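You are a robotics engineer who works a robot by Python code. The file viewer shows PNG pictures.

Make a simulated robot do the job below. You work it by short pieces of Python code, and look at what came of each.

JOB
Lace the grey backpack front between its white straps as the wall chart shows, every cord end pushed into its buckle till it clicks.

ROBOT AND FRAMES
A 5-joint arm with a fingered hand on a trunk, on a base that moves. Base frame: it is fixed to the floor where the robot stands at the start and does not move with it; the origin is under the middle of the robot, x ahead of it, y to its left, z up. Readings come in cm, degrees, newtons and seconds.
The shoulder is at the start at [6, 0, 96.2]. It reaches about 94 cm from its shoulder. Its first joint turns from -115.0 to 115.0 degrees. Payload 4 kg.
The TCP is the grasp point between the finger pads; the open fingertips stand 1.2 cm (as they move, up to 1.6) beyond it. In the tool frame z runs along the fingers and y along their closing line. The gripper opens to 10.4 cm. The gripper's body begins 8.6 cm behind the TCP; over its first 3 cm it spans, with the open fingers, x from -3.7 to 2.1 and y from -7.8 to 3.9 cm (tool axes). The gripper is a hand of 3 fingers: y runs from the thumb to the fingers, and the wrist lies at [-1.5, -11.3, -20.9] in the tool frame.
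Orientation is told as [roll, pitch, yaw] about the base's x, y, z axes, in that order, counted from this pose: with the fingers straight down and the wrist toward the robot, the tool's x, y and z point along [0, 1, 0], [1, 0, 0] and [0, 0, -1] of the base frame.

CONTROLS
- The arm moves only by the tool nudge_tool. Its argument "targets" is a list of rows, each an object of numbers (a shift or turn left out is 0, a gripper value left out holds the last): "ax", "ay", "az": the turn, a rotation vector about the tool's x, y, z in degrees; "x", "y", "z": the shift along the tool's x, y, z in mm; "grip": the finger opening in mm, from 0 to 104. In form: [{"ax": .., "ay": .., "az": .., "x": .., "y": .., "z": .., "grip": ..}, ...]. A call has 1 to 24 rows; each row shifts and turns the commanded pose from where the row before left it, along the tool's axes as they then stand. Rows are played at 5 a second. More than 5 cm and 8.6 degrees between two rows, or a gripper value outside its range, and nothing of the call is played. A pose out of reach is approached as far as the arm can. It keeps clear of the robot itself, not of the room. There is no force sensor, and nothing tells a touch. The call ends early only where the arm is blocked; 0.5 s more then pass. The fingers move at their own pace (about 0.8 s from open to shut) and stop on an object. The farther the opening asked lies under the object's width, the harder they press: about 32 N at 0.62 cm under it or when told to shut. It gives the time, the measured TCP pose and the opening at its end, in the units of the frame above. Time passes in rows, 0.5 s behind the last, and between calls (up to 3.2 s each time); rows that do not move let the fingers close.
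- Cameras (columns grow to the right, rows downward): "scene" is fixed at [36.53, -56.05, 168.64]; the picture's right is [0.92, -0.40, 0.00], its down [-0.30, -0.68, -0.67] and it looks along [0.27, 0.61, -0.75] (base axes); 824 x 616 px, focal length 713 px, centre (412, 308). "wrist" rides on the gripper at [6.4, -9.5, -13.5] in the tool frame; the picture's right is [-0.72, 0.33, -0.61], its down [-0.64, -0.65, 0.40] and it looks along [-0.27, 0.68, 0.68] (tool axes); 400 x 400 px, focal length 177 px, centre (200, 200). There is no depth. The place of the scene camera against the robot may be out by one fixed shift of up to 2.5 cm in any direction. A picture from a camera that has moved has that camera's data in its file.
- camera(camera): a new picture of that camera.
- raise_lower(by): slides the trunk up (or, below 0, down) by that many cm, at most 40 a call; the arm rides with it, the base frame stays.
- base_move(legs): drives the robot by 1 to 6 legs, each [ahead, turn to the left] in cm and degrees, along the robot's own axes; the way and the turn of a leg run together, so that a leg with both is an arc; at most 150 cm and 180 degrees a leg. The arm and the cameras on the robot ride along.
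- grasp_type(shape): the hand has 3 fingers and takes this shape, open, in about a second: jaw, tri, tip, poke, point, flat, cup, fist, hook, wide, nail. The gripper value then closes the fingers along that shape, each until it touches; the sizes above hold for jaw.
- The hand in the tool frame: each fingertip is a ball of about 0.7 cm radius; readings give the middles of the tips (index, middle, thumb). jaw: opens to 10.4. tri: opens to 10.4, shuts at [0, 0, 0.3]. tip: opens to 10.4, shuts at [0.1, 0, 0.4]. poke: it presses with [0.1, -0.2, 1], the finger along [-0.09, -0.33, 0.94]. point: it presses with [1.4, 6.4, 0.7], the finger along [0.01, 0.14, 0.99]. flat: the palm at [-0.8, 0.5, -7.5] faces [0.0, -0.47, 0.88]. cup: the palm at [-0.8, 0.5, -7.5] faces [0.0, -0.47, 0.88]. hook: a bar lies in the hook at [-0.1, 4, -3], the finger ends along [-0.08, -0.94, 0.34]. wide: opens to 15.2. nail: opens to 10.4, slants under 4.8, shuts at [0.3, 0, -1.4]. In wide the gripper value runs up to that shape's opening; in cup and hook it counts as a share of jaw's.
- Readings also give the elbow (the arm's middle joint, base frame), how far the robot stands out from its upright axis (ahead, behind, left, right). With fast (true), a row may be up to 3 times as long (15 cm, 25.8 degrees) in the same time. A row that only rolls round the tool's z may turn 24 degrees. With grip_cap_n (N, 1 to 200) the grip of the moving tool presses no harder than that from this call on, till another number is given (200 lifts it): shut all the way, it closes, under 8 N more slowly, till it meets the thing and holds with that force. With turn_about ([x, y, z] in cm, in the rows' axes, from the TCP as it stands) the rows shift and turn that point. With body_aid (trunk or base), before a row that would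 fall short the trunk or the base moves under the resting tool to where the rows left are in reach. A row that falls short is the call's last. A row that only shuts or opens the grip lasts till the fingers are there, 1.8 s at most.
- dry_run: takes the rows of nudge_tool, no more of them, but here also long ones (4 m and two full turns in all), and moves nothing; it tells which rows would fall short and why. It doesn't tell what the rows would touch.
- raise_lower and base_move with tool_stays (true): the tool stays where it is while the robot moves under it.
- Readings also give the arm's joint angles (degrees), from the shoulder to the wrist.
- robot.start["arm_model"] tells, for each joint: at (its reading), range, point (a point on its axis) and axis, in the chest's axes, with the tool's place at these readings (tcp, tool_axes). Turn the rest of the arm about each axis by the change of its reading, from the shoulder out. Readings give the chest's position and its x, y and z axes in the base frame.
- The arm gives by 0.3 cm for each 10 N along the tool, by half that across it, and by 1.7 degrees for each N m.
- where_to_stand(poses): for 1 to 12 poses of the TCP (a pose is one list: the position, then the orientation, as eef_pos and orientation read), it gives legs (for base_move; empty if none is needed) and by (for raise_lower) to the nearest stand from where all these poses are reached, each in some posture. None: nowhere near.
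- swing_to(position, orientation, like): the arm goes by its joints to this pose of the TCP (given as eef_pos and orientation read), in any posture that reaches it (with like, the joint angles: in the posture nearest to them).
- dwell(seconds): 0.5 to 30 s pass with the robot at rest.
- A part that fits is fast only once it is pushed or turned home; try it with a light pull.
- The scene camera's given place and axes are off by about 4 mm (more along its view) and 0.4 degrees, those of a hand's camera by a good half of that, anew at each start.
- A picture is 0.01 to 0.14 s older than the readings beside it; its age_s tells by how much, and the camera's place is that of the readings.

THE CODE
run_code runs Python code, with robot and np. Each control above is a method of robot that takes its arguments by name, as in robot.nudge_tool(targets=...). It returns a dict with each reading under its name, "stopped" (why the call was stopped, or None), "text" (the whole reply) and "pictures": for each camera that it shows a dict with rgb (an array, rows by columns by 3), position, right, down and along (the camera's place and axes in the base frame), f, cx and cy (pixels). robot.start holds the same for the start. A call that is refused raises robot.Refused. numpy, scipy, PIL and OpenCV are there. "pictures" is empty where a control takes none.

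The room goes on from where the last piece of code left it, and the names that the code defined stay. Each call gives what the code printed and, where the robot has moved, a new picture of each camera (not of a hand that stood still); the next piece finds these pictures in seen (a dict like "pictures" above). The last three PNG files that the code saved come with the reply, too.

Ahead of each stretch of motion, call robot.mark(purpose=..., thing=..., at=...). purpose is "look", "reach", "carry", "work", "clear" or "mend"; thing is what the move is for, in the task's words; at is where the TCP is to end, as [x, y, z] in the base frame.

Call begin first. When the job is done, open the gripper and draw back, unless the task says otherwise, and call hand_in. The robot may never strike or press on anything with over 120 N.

Request:
begin()

```text
The code runs in /workdir/runs/start0.
time_s: 0.0
eef_pos: [58.35, -33.89, 95.33]
orientation: [0.0, 0.0, -34.4]
finger_gap: 10.37
shape: jaw
fingertips: [[0.63, 5.78, 0.29], [-1.05, 5.89, 0.42], [0.01, -5.84, 0.25]]
joint angles: [34.3, 23.0, 0.0, 88.9, 0.0, 31.2, 0.1]
elbow: [19.71, -9.32, 125.84]
trunk travel left (down, up): [-47.5, 51.5]
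robot x, y, heading: [-0.09, 0.08, 0.1]
stands out: [64.6, 28.6, 32.6, 39.8]
chest position: [-0.11, -0.01, 96.13]
chest axes: [[1.0, 0.0, 0.0], [0.0, 1.0, 0.0], [0.0, 0.0, 1.0]]
at 0 s; pictures: scene, wrist
```

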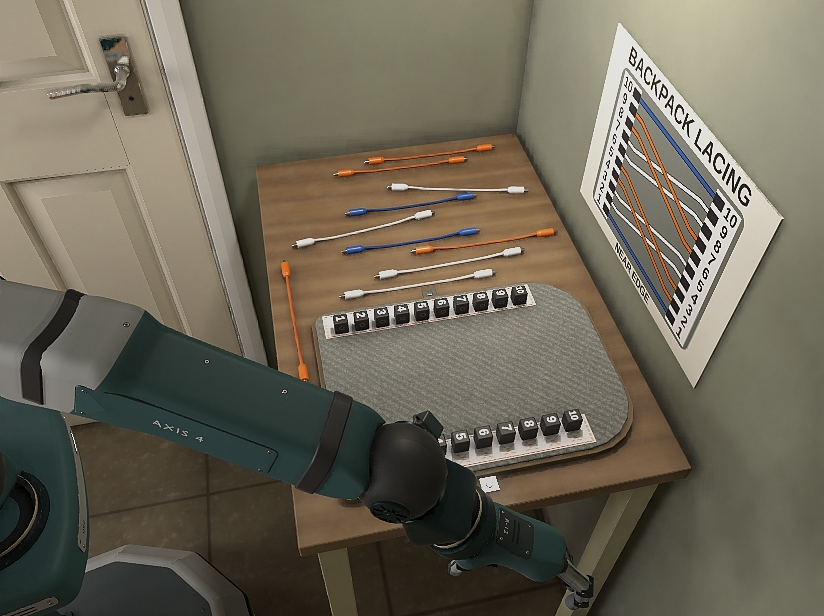

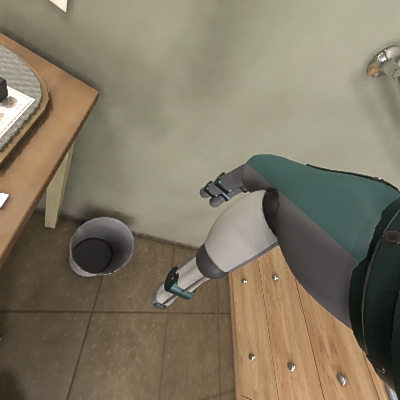

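```python
import numpy as np, cv2, json, os
from PIL import Image
S=robot.start
print(S.keys())
print(S['arm_model'])
print(S['text'])
for k,p in S['pictures'].items():
    print(k,{a:(b if a!='rgb' else b.shape) for a,b in p.items()})
im=S['pictures']['scene']['rgb']
def crop(im,x0,y0,x1,y1,s,name):
    c=Image.fromarray(im[y0:y1,x0:x1]).resize(((x1-x0)*s,(y1-y0)*s),Image.LANCZOS); c.save(name); return c
crop(im,570,10,800,400,4,'chart.png')
crop(im,260,130,580,400,4,'cords.png')
crop(im,300,270,660,510,4,'pack.png')
```

```text
dict_keys(['stopped', 'text', 'time_s', 'eef_pos', 'orientation', 'finger_gap', 'shape', 'fingertips', 'joint angles', 'elbow', 'trunk travel left (down, up)', 'robot x, y, heading', 'stands out', 'chest position', 'chest axes', 'pictures', 'arm_model'])
{'at': [34.28, 22.95, 0.0, 88.86, 0.0, 31.19, 0.08], 'range': [[-112.0, 112.0], [-18.0, 155.0], [0.0, 0.0], [2.0, 147.0], [0.0, 0.0], [-115.0, 115.0], [-172.0, 172.0]], 'point': [[6.0, 0.0, -9.99], [6.0, 0.0, 0.01], [9.28, -2.24, 9.38], [19.77, -9.39, 29.8], [29.63, -16.11, 29.05], [48.13, -28.72, 20.09], [51.61, -31.09, 14.5]], 'axis': [[0.0, 0.0, -1.0], [0.5633, 0.8263, 0.0], [0.0, 0.0, 0.0], [0.5633, 0.8263, 0.0], [0.0, 0.0, 0.0], [0.5633, 0.8263, 0.0], [0.4972, -0.339, -0.7986]], 'slides': [False, False, False, False, False, False, False], 'tcp': [58.36, -33.86, -0.83], 'tool_axes': [[0.5643, 0.8256, 0.0009], [0.8256, -0.5643, 0.0], [0.0005, 0.0007, -1.0]]}
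time_s: 0.0
eef_pos: [58.35, -33.89, 95.33]
orientation: [0.0, 0.0, -34.4]
finger_gap: 10.37
shape: jaw
fingertips: [[0.63, 5.78, 0.29], [-1.05, 5.89, 0.42], [0.01, -5.84, 0.25]]
joint angles: [34.3, 23.0, 0.0, 88.9, 0.0, 31.2, 0.1]
elbow: [19.71, -9.32, 125.84]
trunk travel left (down, up): [-47.5, 51.5]
robot x, y, heading: [-0.09, 0.08, 0.1]
stands out: [64.6, 28.6, 32.6, 39.8]
chest position: [-0.11, -0.01, 96.13]
chest axes: [[1.0, 0.0, 0.0], [0.0, 1.0, 0.0], [0.0, 0.0, 1.0]]
scene {'position': array([ 36.53, -56.05, 168.64]), 'right': array([ 0.9172, -0.3984,  0.    ]), 'down': array([-0.2975, -0.6848, -0.6653]), 'along': array([ 0.2651,  0.6102, -0.7466]), 'f': 713.2, 'cx': 412.0, 'cy': 308.0, 'age_s': 0.093, 'rgb': (616, 824, 3)}
wrist {'position': array([ 54.16, -23.21, 108.91]), 'right': array([-0.1374, -0.7786,  0.6123]), 'down': array([-0.9001, -0.1599, -0.4053]), 'along': array([ 0.4135, -0.6067, -0.6788]), 'f': 176.9, 'cx': 200.0, 'cy': 200.0, 'age_s': 0.082, 'rgb': (400, 400, 3)}
at 0 s; pictures: chart.png, cords.png, pack.png
```

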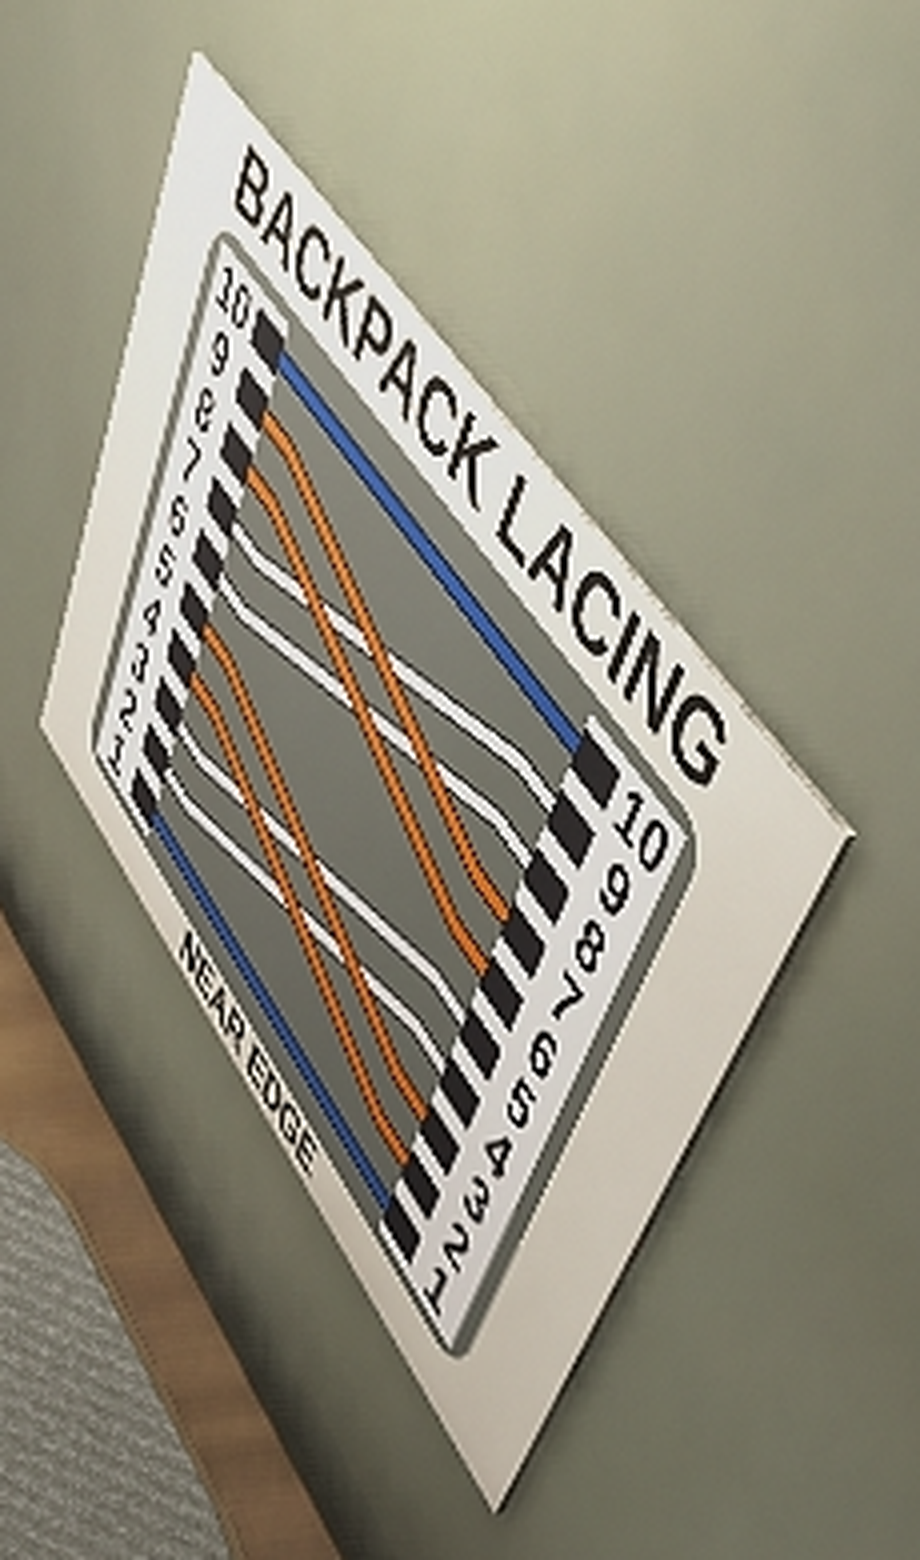

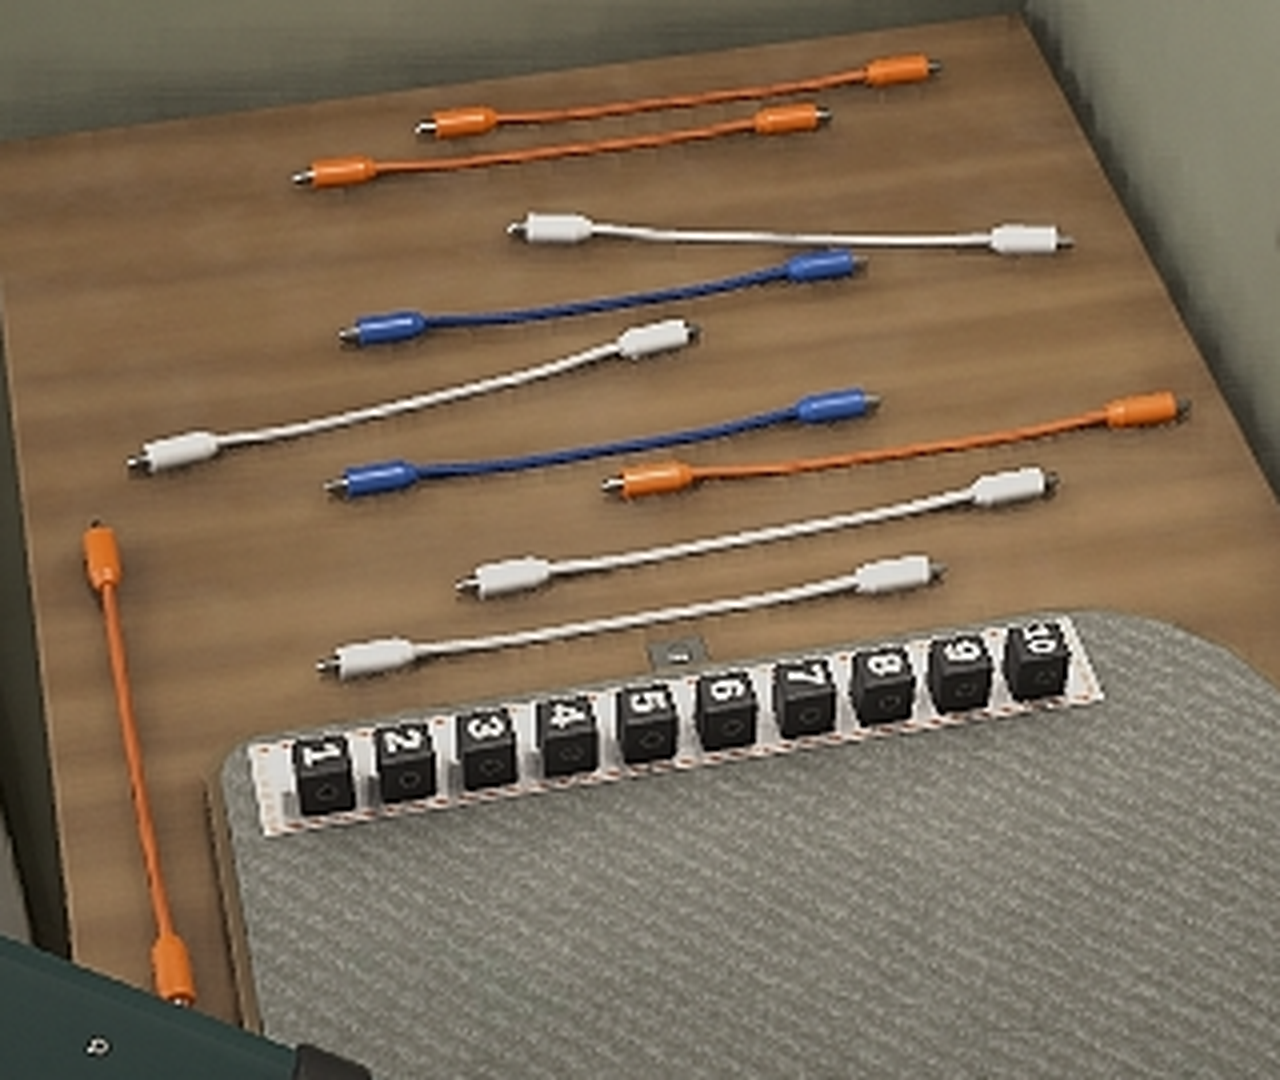

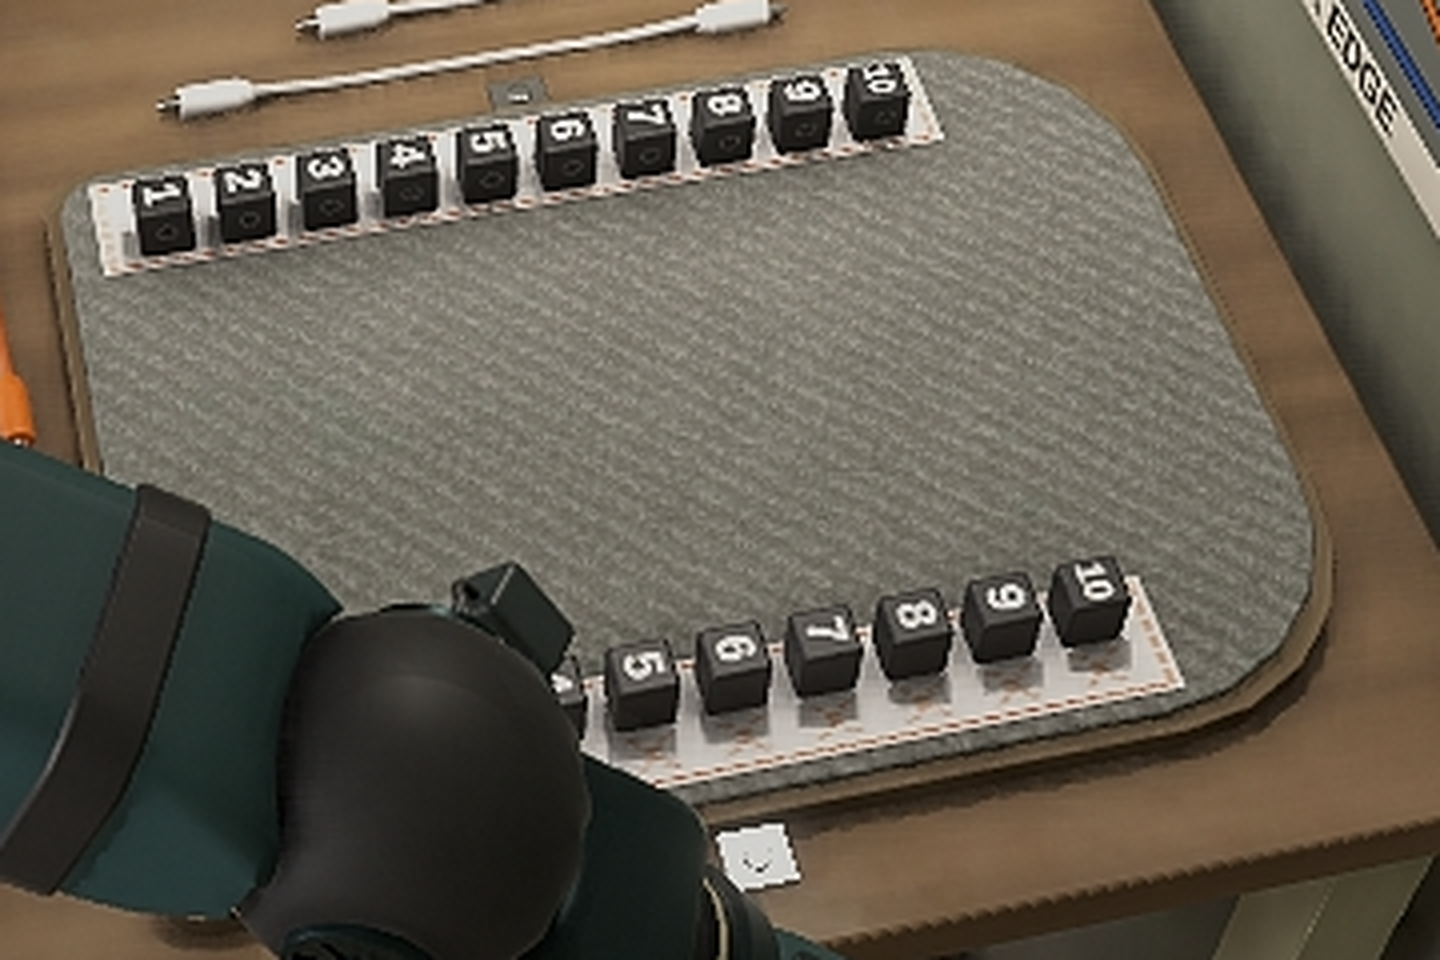

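```python
src=np.float32([[619,22.5],[784,218],[694,388],[580,190]])
dst=np.float32([[0,0],[1000,0],[1000,1100],[0,1100]])
H=cv2.getPerspectiveTransform(src,dst)
ims=[robot.camera(camera='scene')['pictures']['scene']['rgb'].astype(float) for i in range(6)]
avg=np.mean(ims,0).astype(np.uint8)
Image.fromarray(cv2.warpPerspective(avg,H,(1000,1100),flags=cv2.INTER_CUBIC)).save('chart.png')
def ray(p,u,v):
    d=np.array(p['along'])+np.array(p['right'])*(u-p['cx'])/p['f']+np.array(p['down'])*(v-p['cy'])/p['f']
    return np.array(p['position'],float),d/np.linalg.norm(d)
def onz(p,u,v,z):
    o,d=ray(p,u,v); return o+d*(z-o[2])/d[2]
def proj(p,X):
    r=np.array(X,float)-np.array(p['position']); z=r@np.array(p['along'])
    return np.stack([p['cx']+p['f']*(r@np.array(p['right']))/z,p['cy']+p['f']*(r@np.array(p['down']))/z],-1)
def tri(rays):
    A=np.zeros((3,3));b=np.zeros(3)
    for o,d in rays:
        M=np.eye(3)-np.outer(d,d);A+=M;b+=M@o
    X=np.linalg.solve(A,b)
    return X,[np.linalg.norm(np.cross(X-o,d)) for o,d in rays]
sc=S['pictures']['scene'];wr=S['pictures']['wrist']
print(tri([ray(sc,691,469),ray(wr,99,92)]))
print(tri([ray(sc,694,388),ray(wr,67,13)]))
crop(wr['rgb'],0,0,200,300,5,'wr.png')
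for u,v in [(691,469),(300,548),(257,166),(515,134)]:
    print(onz(sc,u,v,75))
```

```text
(array([ 91.87400718, -25.97151116,  80.16500918]), [np.float64(0.5536852833861442), np.float64(0.5536852833861425)])
(array([ 94.02170779, -19.46094364,  89.4338725 ]), [np.float64(0.3131133988263797), np.float64(0.31311339882636485)])
[ 94.66378056 -24.74997929  75.        ]
[ 38.55161504 -13.37121731  75.        ]
[55.58890561 70.98074584 75.        ]
[111.87694712  59.29747444  75.        ]
at 0 s; pictures: chart.png, wr.png
```

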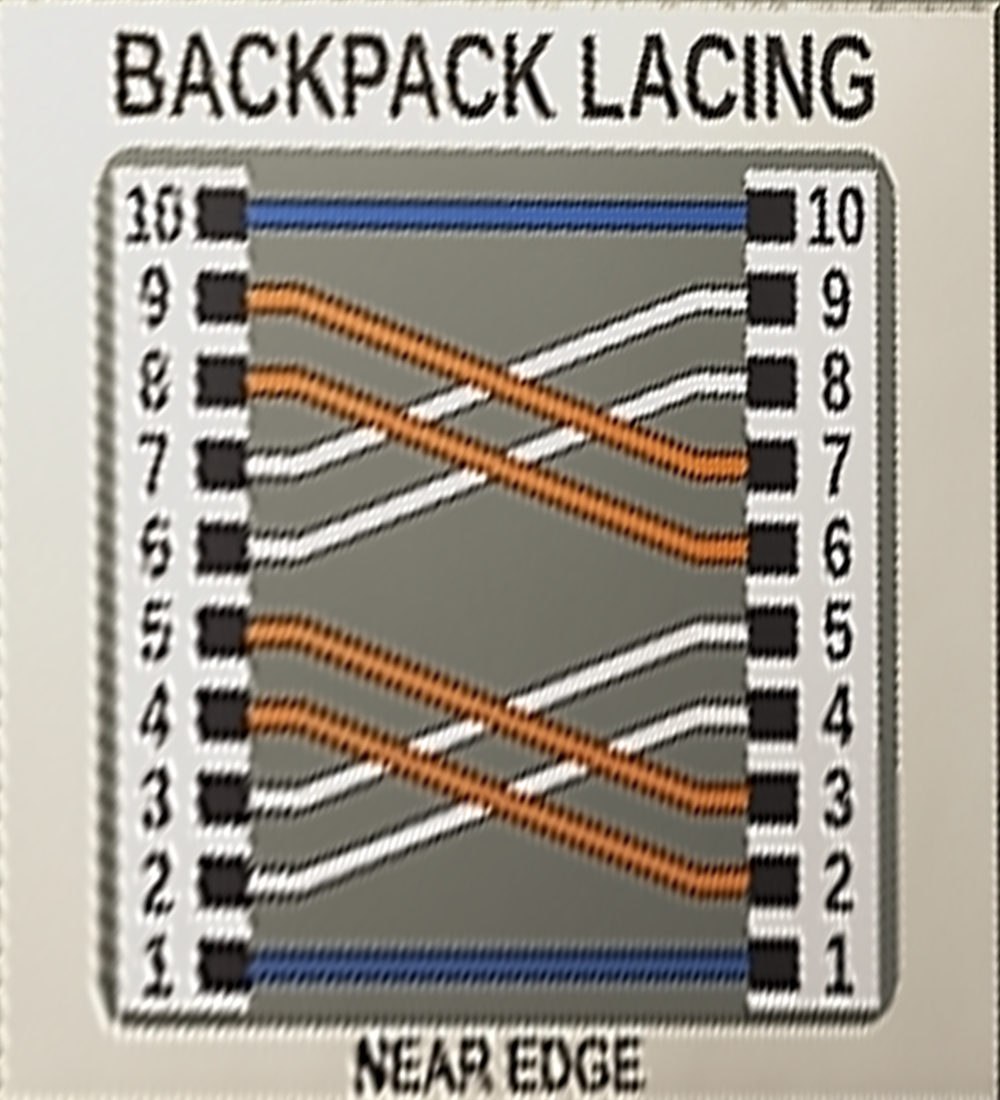

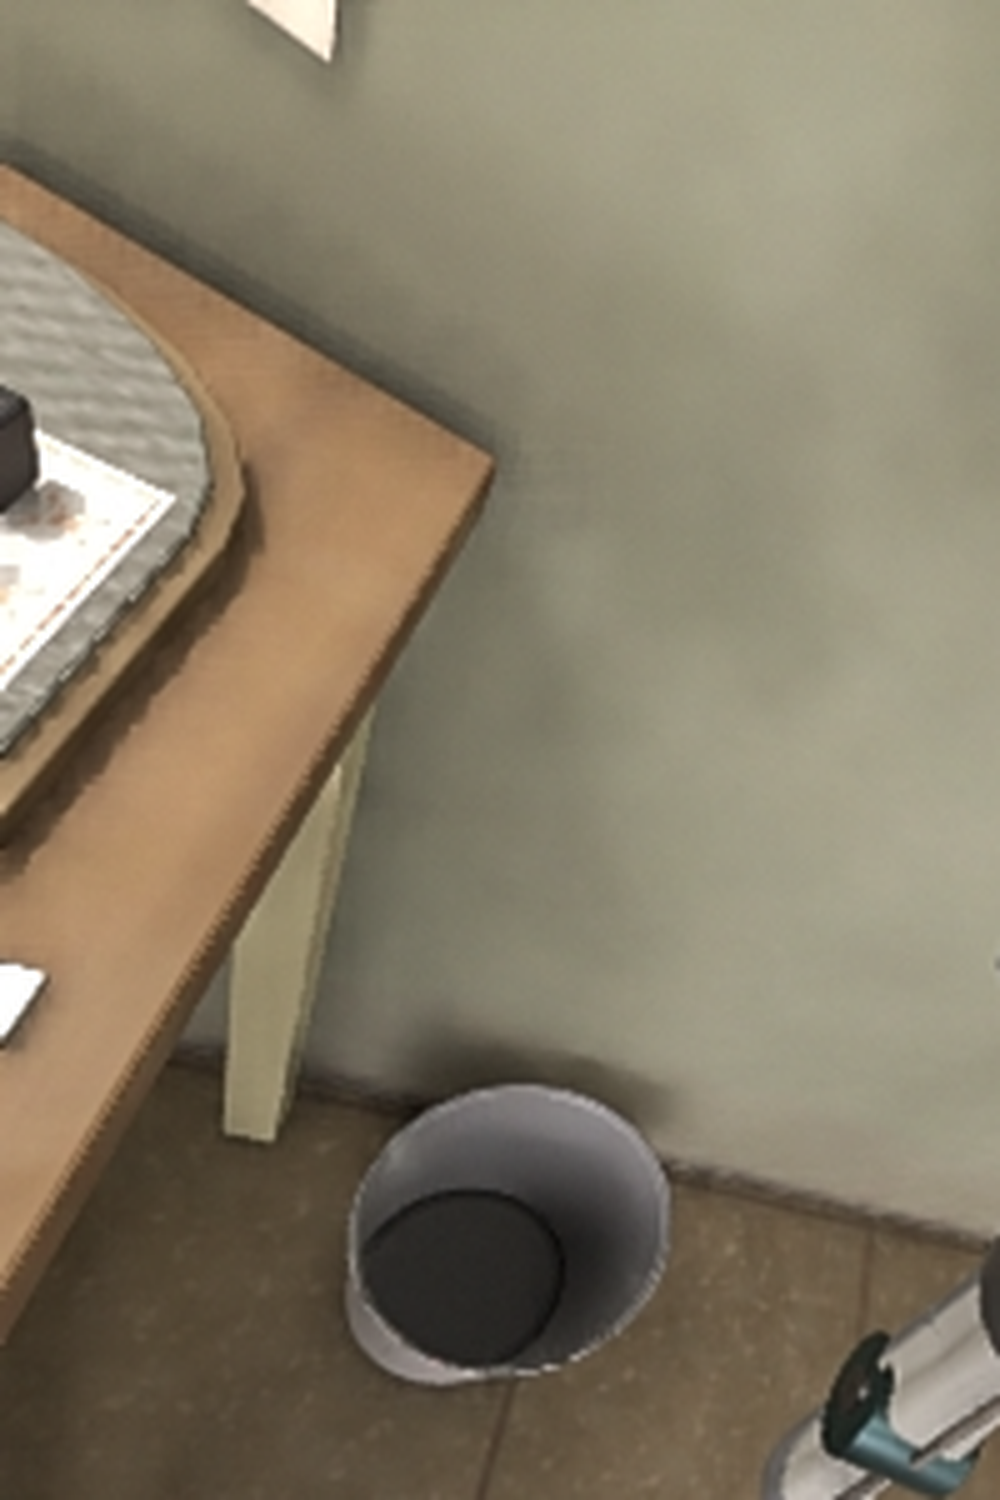

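```python
def topdown(p,rgb,z,x0,x1,y0,y1,s,Rm=np.eye(2),o=np.zeros(2),grid=5):
    # picture: up = +x, left = +y
    W=int((y1-y0)*s);Hh=int((x1-x0)*s)
    yy,xx=np.meshgrid(y1-(np.arange(W)+.5)/s,x1-(np.arange(Hh)+.5)/s)
    XY=np.stack([xx,yy],-1)@Rm.T+o
    P=np.concatenate([XY,np.full(xx.shape+(1,),z)],-1)
    uv=proj(p,P).astype(np.float32)
    out=cv2.remap(rgb,uv[...,0]-.5,uv[...,1]-.5,cv2.INTER_CUBIC)
    if grid:
        for x in np.arange(np.ceil(x0/grid)*grid,x1,grid):
            r=int((x1-x)*s); cv2.line(out,(0,r),(12,r),(255,255,0),1); cv2.putText(out,'%g'%x,(14,r+4),0,0.4,(255,255,0),1)
        for y in np.arange(np.ceil(y0/grid)*grid,y1,grid):
            c=int((y1-y)*s); cv2.line(out,(c,0),(c,12),(255,255,0),1); cv2.putText(out,'%g'%y,(c-8,24),0,0.4,(255,255,0),1)
    return out
Image.fromarray(topdown(sc,avg,80.5,30,115,-35,70,13)).save('top.png')
for u,v in [(691,469),(300,548),(257,166),(515,134)]:
    print(onz(sc,u,v,80))
crop(avg,320,280,440,350,12,'c1.png')
crop(avg,430,400,610,490,8,'c2.png')
```

```text
[ 91.55967011 -26.42127471  80.        ]
[ 38.44366892 -15.65009294  80.        ]
[54.57123658 64.19781408 80.        ]
[107.85372269  53.13838247  80.        ]
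at 0 s; pictures: top.png, c1.png, c2.png
```

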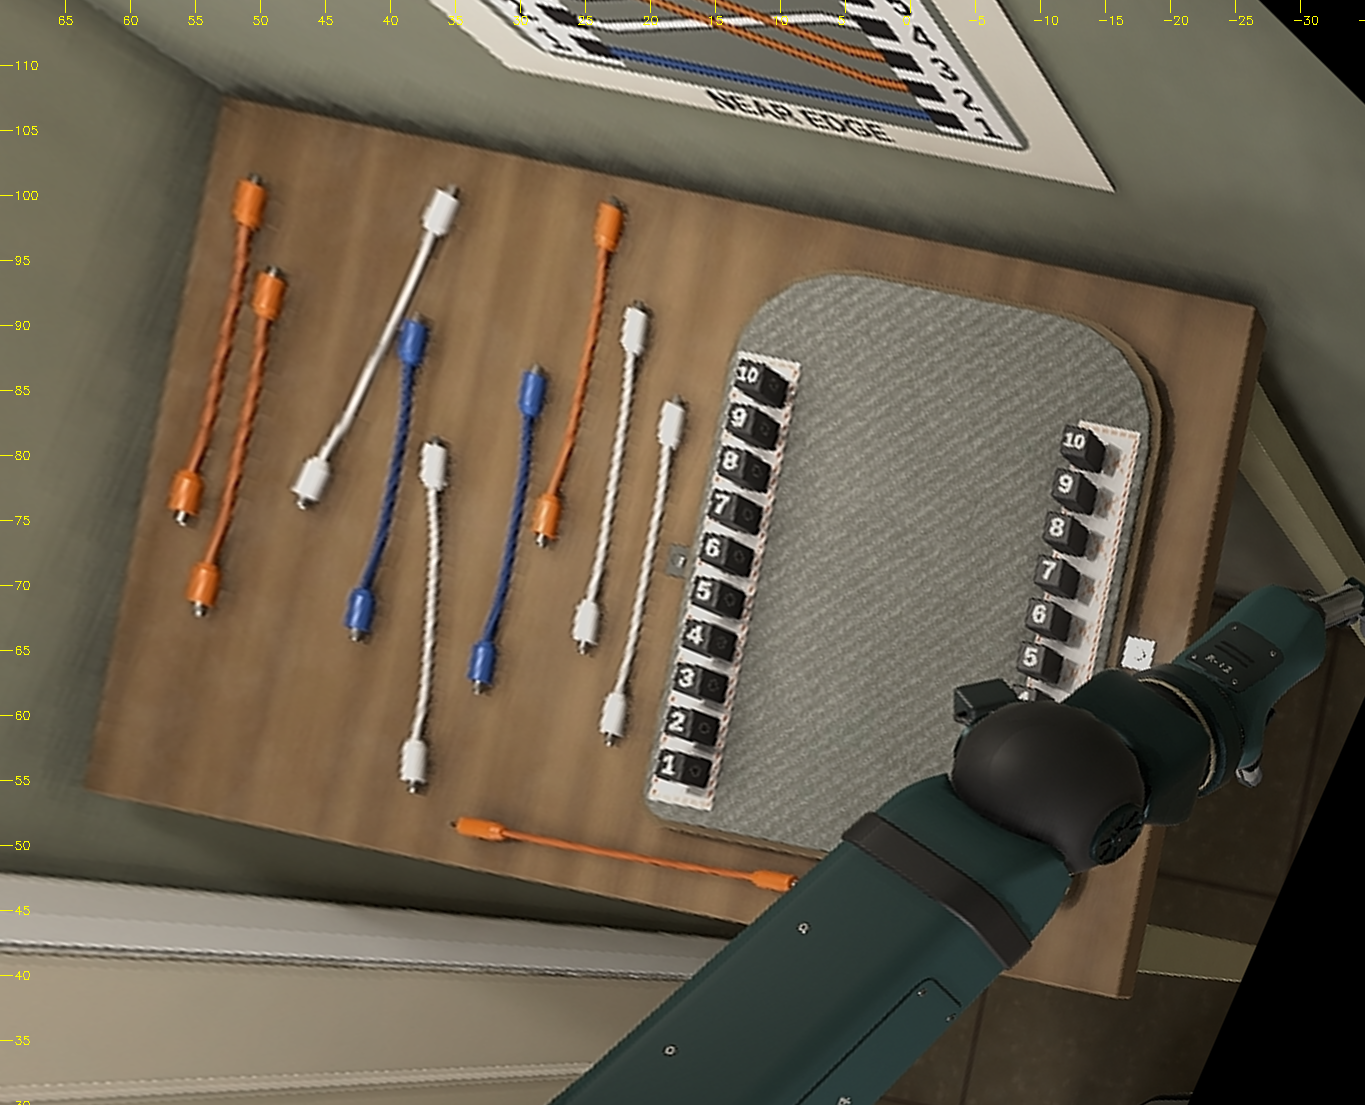

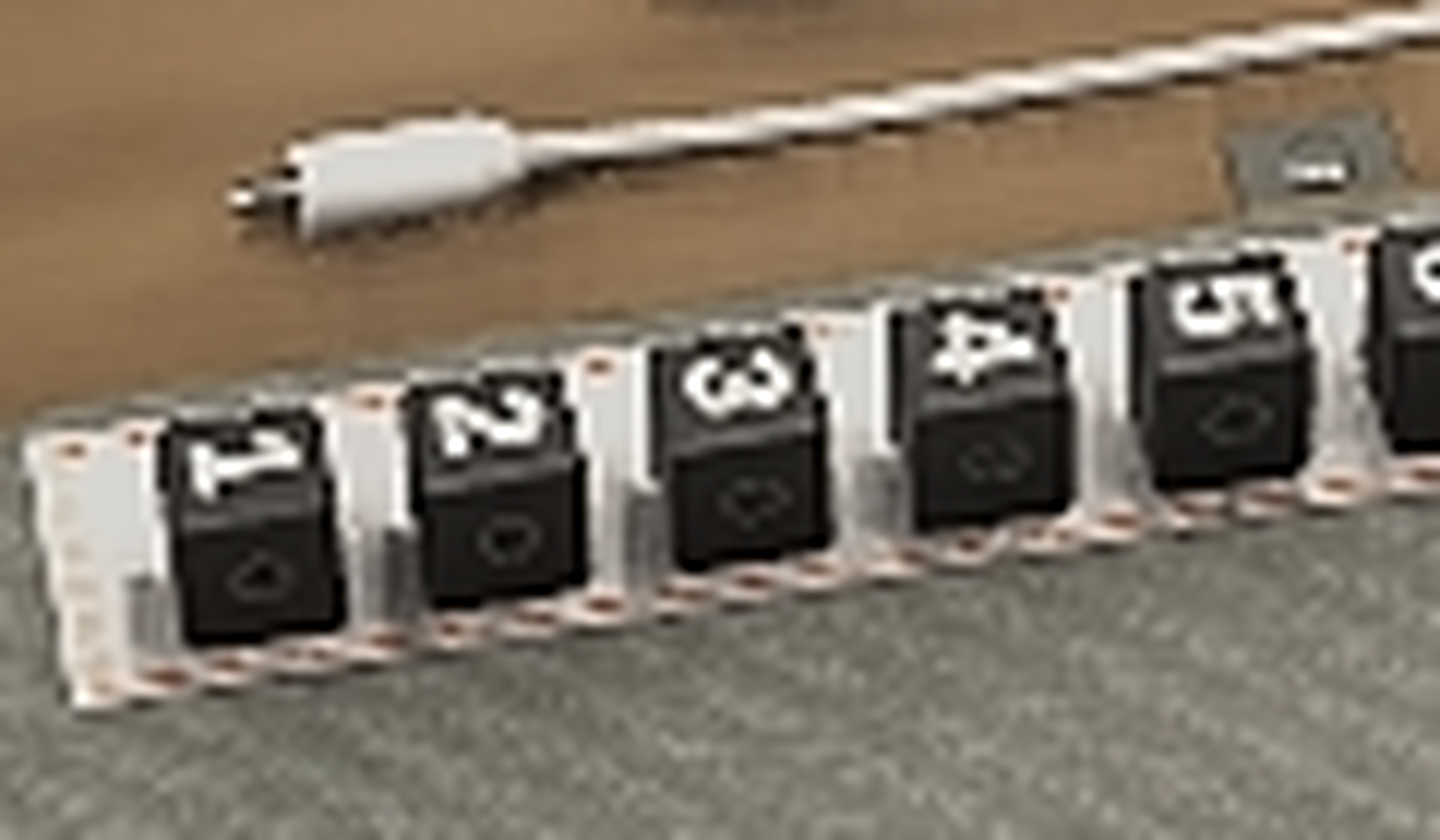

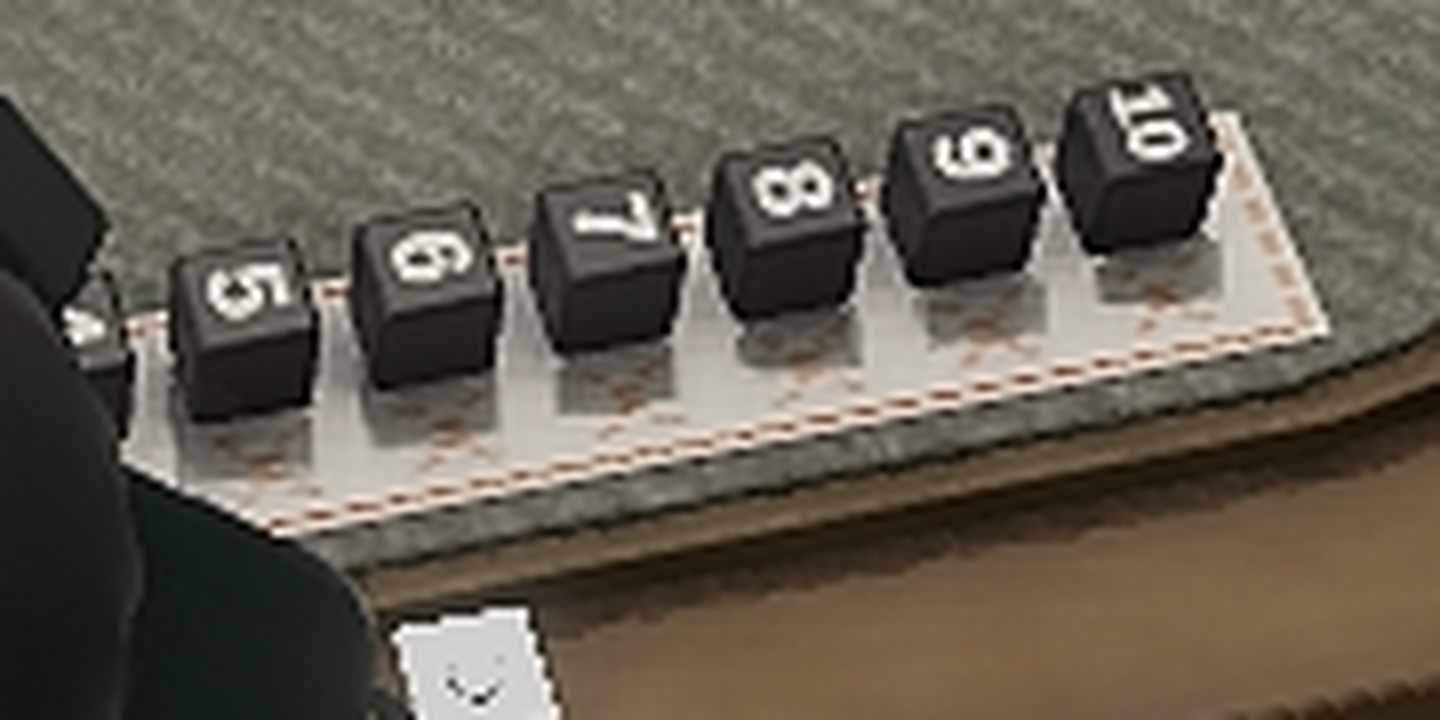

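```python
from scipy.spatial.transform import Rotation as Rot
from scipy.optimize import least_squares
AM=S['arm_model']
JI=[0,1,3,5,6]
def fk_chest(q5):
    R=np.eye(3);t=np.zeros(3)
    for k,j in enumerate(JI):
        a=np.array(AM['axis'][j]);a=a/np.linalg.norm(a);p=np.array(AM['point'][j])
        Rj=Rot.from_rotvec(a*np.radians(q5[k]-AM['at'][j])).as_matrix()
        t=t+R@(p-Rj@p);R=R@Rj
    T0=np.array(AM['tool_axes']).T
    u,_,vt=np.linalg.svd(T0);T0=u@vt
    return R@np.array(AM['tcp'])+t,R@T0
R0=np.array([[0,1,0],[1,0,0],[0,0,-1.]]).T
def ori2R(o): return Rot.from_euler('xyz',o,degrees=True).as_matrix()@R0
def R2ori(R): return Rot.from_matrix(R@R0.T).as_euler('xyz',degrees=True)
q=[S['joint angles'][j] for j in JI]
print(fk_chest(q), ori2R(S['orientation']))
TH=np.radians(-11.45)
RT=np.array([[np.cos(TH),-np.sin(TH),0],[np.sin(TH),np.cos(TH),0],[0,0,1]])
def b2t(p): return np.array(p,float)@RT
def t2b(p): return np.array(p,float)@RT.T
np.set_printoptions(precision=2,suppress=True,linewidth=160)
for z in (10,20,30):
    print(z,[b2t(onz(sc,u,v,z))[:2] for u,v in [(88,560),(135,545),(190,549),(235,580),(250,612)]])
for z in (77,70,60):
    print('leg',z,[b2t(onz(sc,u,v,z))[:2] for u,v in [(318,553),(346,549),(330,614),(357,612)]])
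crop(avg,0,400,400,616,3,'c1.png')
crop(wr['rgb'],130,130,330,330,6,'wr.png')
crop(avg,400,450,620,616,6,'c2.png')
```

```text
(array([ 58.32787948, -33.86293772,  -0.91791206]), array([[ 5.64805395e-01,  8.25223725e-01, -8.18964489e-04],
       [ 8.25223414e-01, -5.64803318e-01,  1.87829965e-03],
       [ 1.08746357e-03, -1.73670245e-03, -9.99997901e-01]])) [[ 0.564967   0.8251135  0.       ]
 [ 0.8251135 -0.564967   0.       ]
 [ 0.         0.        -1.       ]]
10 [array([-11.35,  31.07]), array([-1.09, 32.48]), array([11.27, 28.88]), array([21.02, 19.54]), array([23.86, 11.88])]
20 [array([-7.67, 26.11]), array([ 1.94, 27.42]), array([13.52, 24.05]), array([22.65, 15.31]), array([25.32,  8.12])]
30 [array([-4.  , 21.14]), array([ 4.97, 22.37]), array([15.77, 19.22]), array([24.28, 11.07]), array([26.77,  4.37])]
leg 77 [array([42.82, -7.53]), array([46.51, -7.76]), array([ 43.33, -15.6 ]), array([ 46.66, -16.06])]
leg 70 [array([42.51, -4.46]), array([46.48, -4.71]), array([ 43.06, -13.15]), array([ 46.64, -13.64])]
leg 60 [array([42.06, -0.08]), array([46.44, -0.35]), array([42.66, -9.65]), array([ 46.61, -10.19])]
at 0 s; pictures: c1.png, wr.png, c2.png
```

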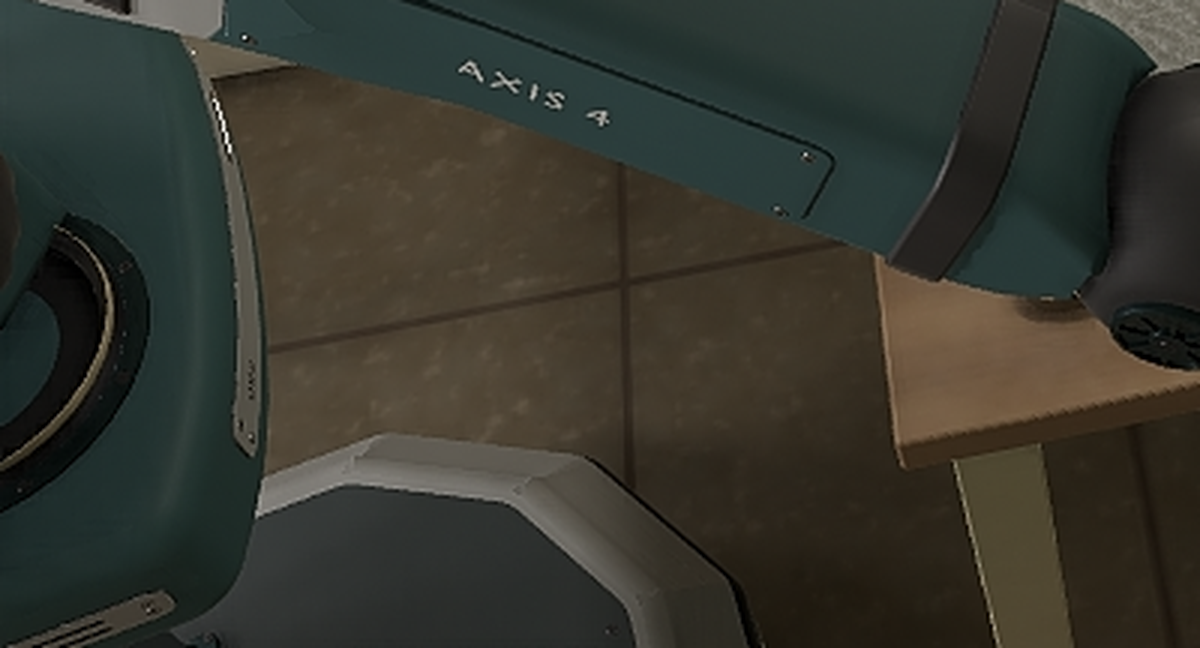

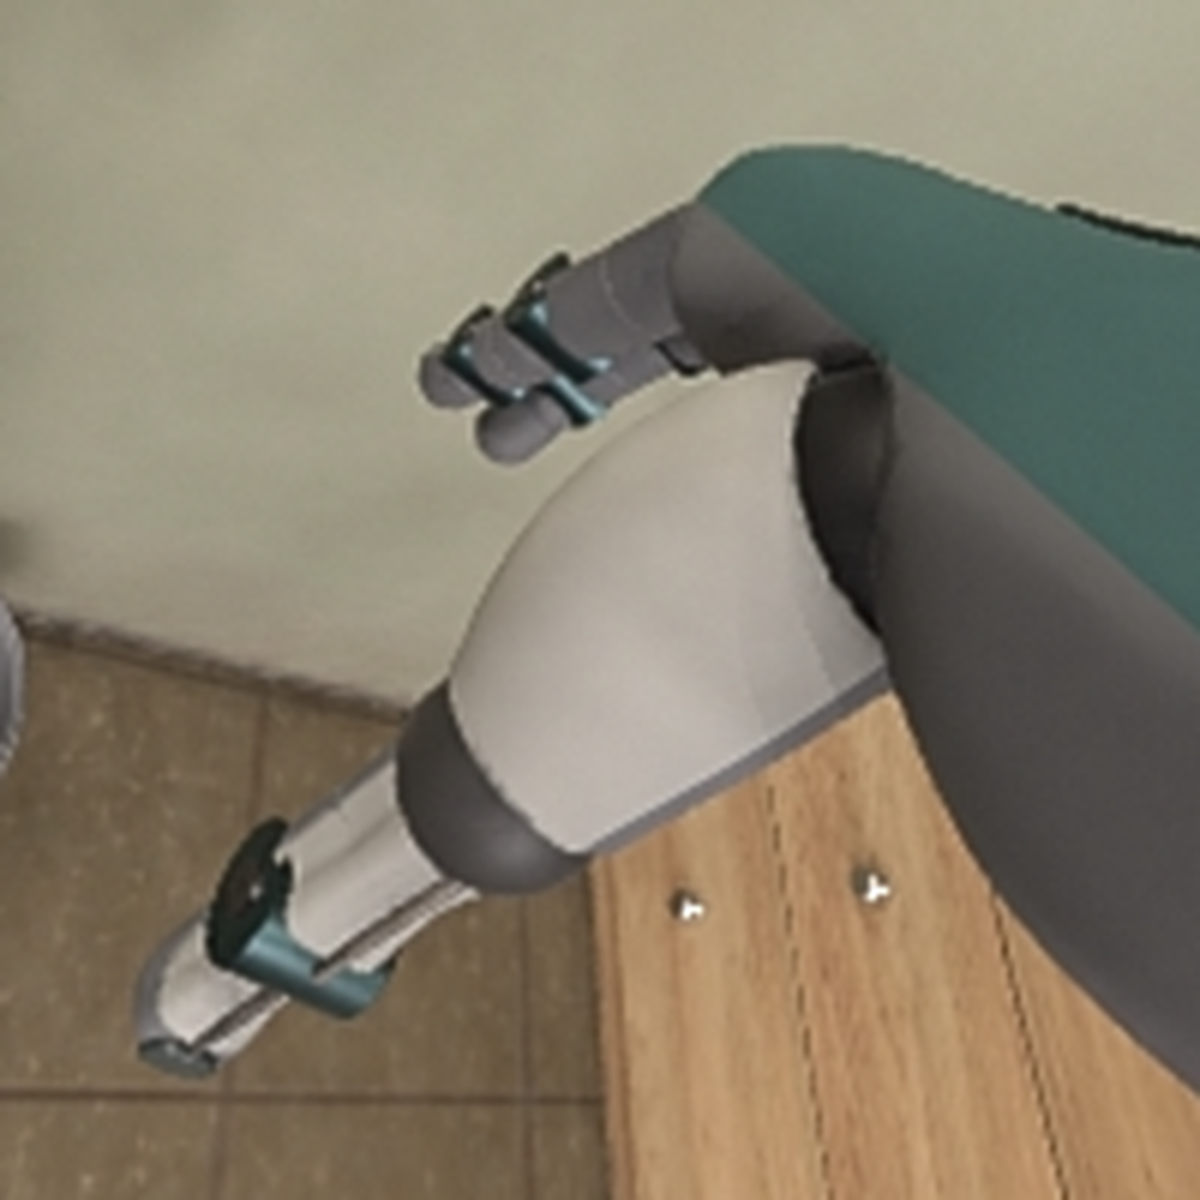

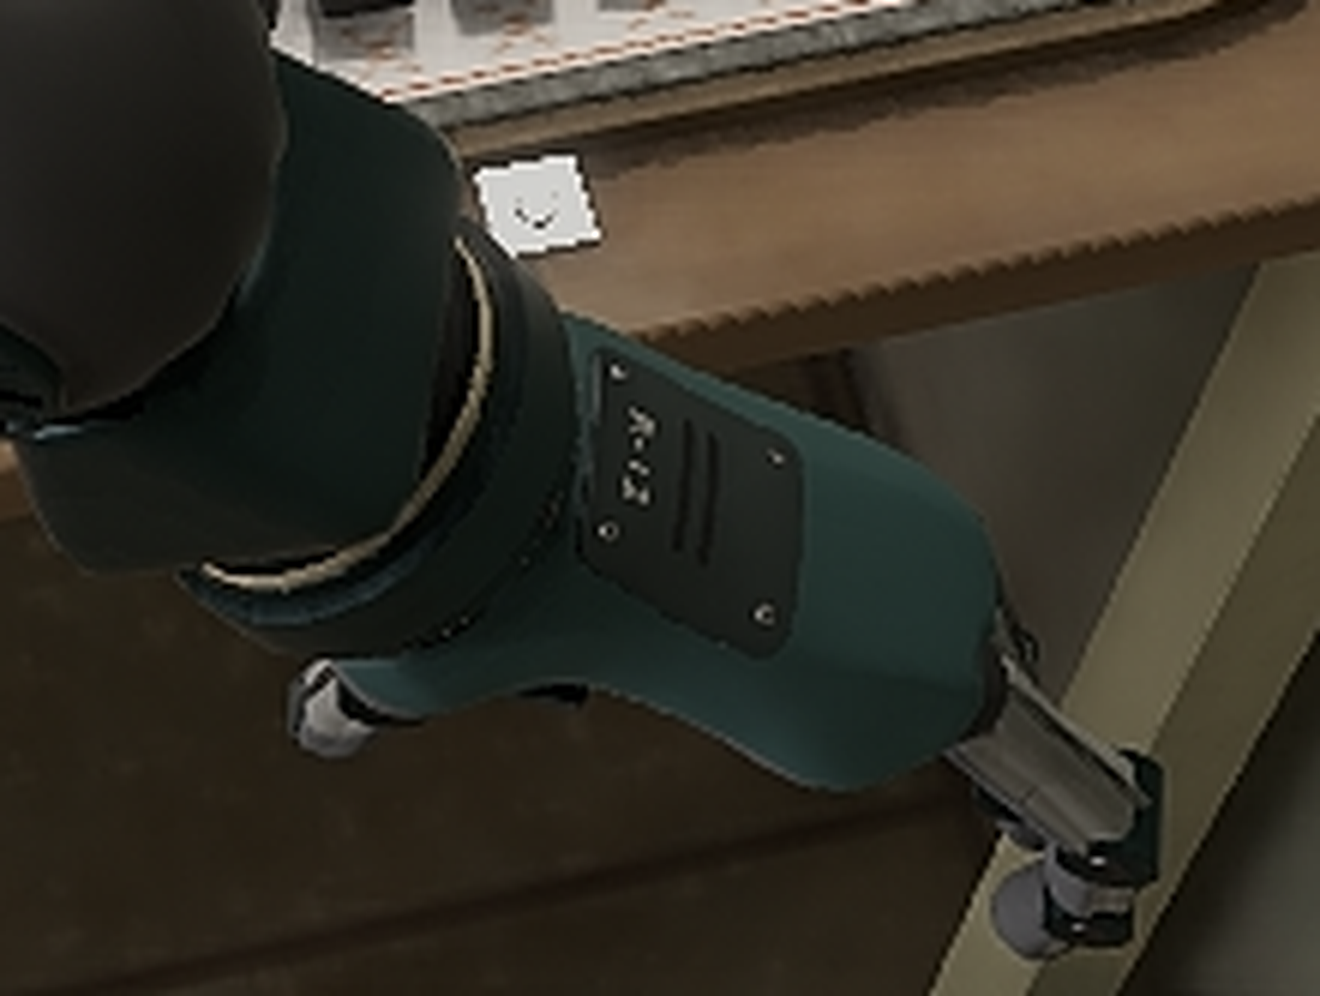

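```python
LOG=[]
def snap(tag,n=3,cams=('wrist','scene')):
    out={'tag':tag}
    for c in cams:
        rs=[robot.camera(camera=c) for i in range(n)]
        p=dict(rs[-1]['pictures'][c]); p['rgb']=np.mean([r['pictures'][c]['rgb'].astype(float) for r in rs],0).round().astype(np.uint8)
        out[c]=p; out['r']={k:v for k,v in rs[-1].items() if k!='pictures'}
    LOG.append(out); return out
LOG.append({'tag':'start','wrist':wr,'scene':dict(sc,rgb=avg),'r':S})
robot.mark(purpose='reach',thing='white cord',at=[69,38,95])
r=robot.base_move(legs=[[4.8,25]])
print(r['text'])
s1=snap('pass1'); print(s1['r']['text'])
crop(s1['wrist']['rgb'],0,0,400,400,3,'wr.png')
```

```text
time_s: 1.7
eef_pos: [71.85, -5.27, 95.29]
orientation: [0.0, 0.0, -9.5]
finger_gap: 10.37
shape: jaw
fingertips: [[0.63, 5.78, 0.29], [-1.05, 5.89, 0.42], [0.01, -5.84, 0.25]]
joint angles: [34.4, 23.0, 0.0, 88.8, 0.0, 31.2, 0.0]
elbow: [26.83, 0.97, 126.11]
trunk travel left (down, up): [-47.5, 51.5]
robot x, y, heading: [4.46, 0.98, 24.9]
stands out: [64.6, 28.6, 32.6, 39.9]
chest position: [4.61, 1.08, 96.22]
chest axes: [[0.9072, 0.4208, 0.0002], [-0.4208, 0.9072, 0.0002], [-0.0001, -0.0003, 1.0]]
taken
at 2 s; pictures: scene, wrist, wr.png
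```

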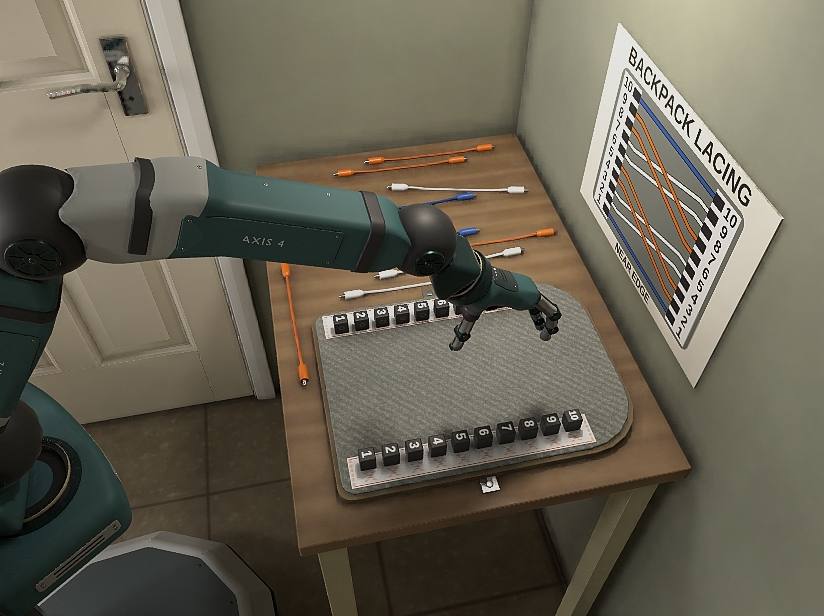

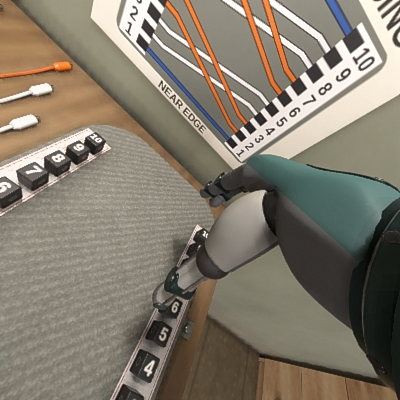

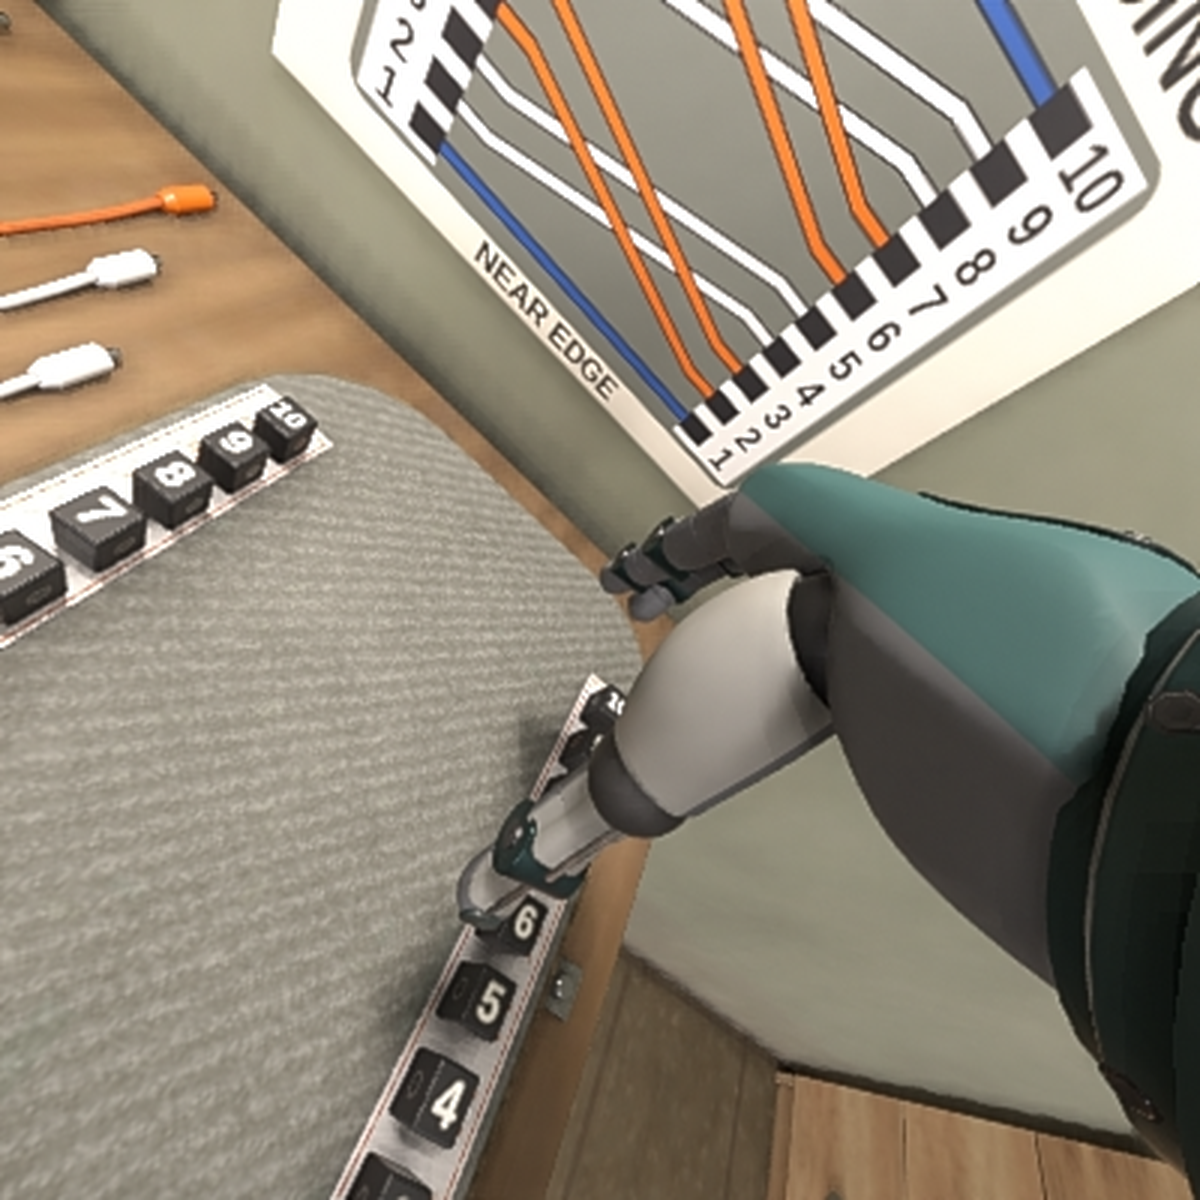

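```python
s1['r']=r
r=robot.base_move(legs=[[6.6,32]])
print(r['text'])
s2=snap('pass2'); s2['r']=r
crop(s2['wrist']['rgb'],0,0,400,400,3,'wr.png')
print(s2['wrist']['position'], b2t(r['eef_pos']))
```

```text
time_s: 4.0
eef_pos: [69.66, 36.24, 95.39]
orientation: [0.0, 0.0, 23.0]
finger_gap: 10.37
shape: jaw
fingertips: [[0.63, 5.78, 0.29], [-1.05, 5.89, 0.42], [0.01, -5.84, 0.25]]
joint angles: [34.4, 23.0, 0.0, 88.8, 0.0, 31.2, 0.0]
elbow: [28.1, 16.73, 125.83]
trunk travel left (down, up): [-47.5, 51.5]
robot x, y, heading: [9.27, 5.33, 57.5]
stands out: [64.6, 28.6, 32.6, 39.9]
chest position: [9.77, 5.4, 96.25]
chest axes: [[0.5383, 0.8428, 0.0], [-0.8428, 0.5383, 0.0], [0.0, 0.0, 1.0]]
[ 58.43  38.5  108.81] [61.08 49.35 95.39]
at 4 s; pictures: scene, wrist, wr.png
```

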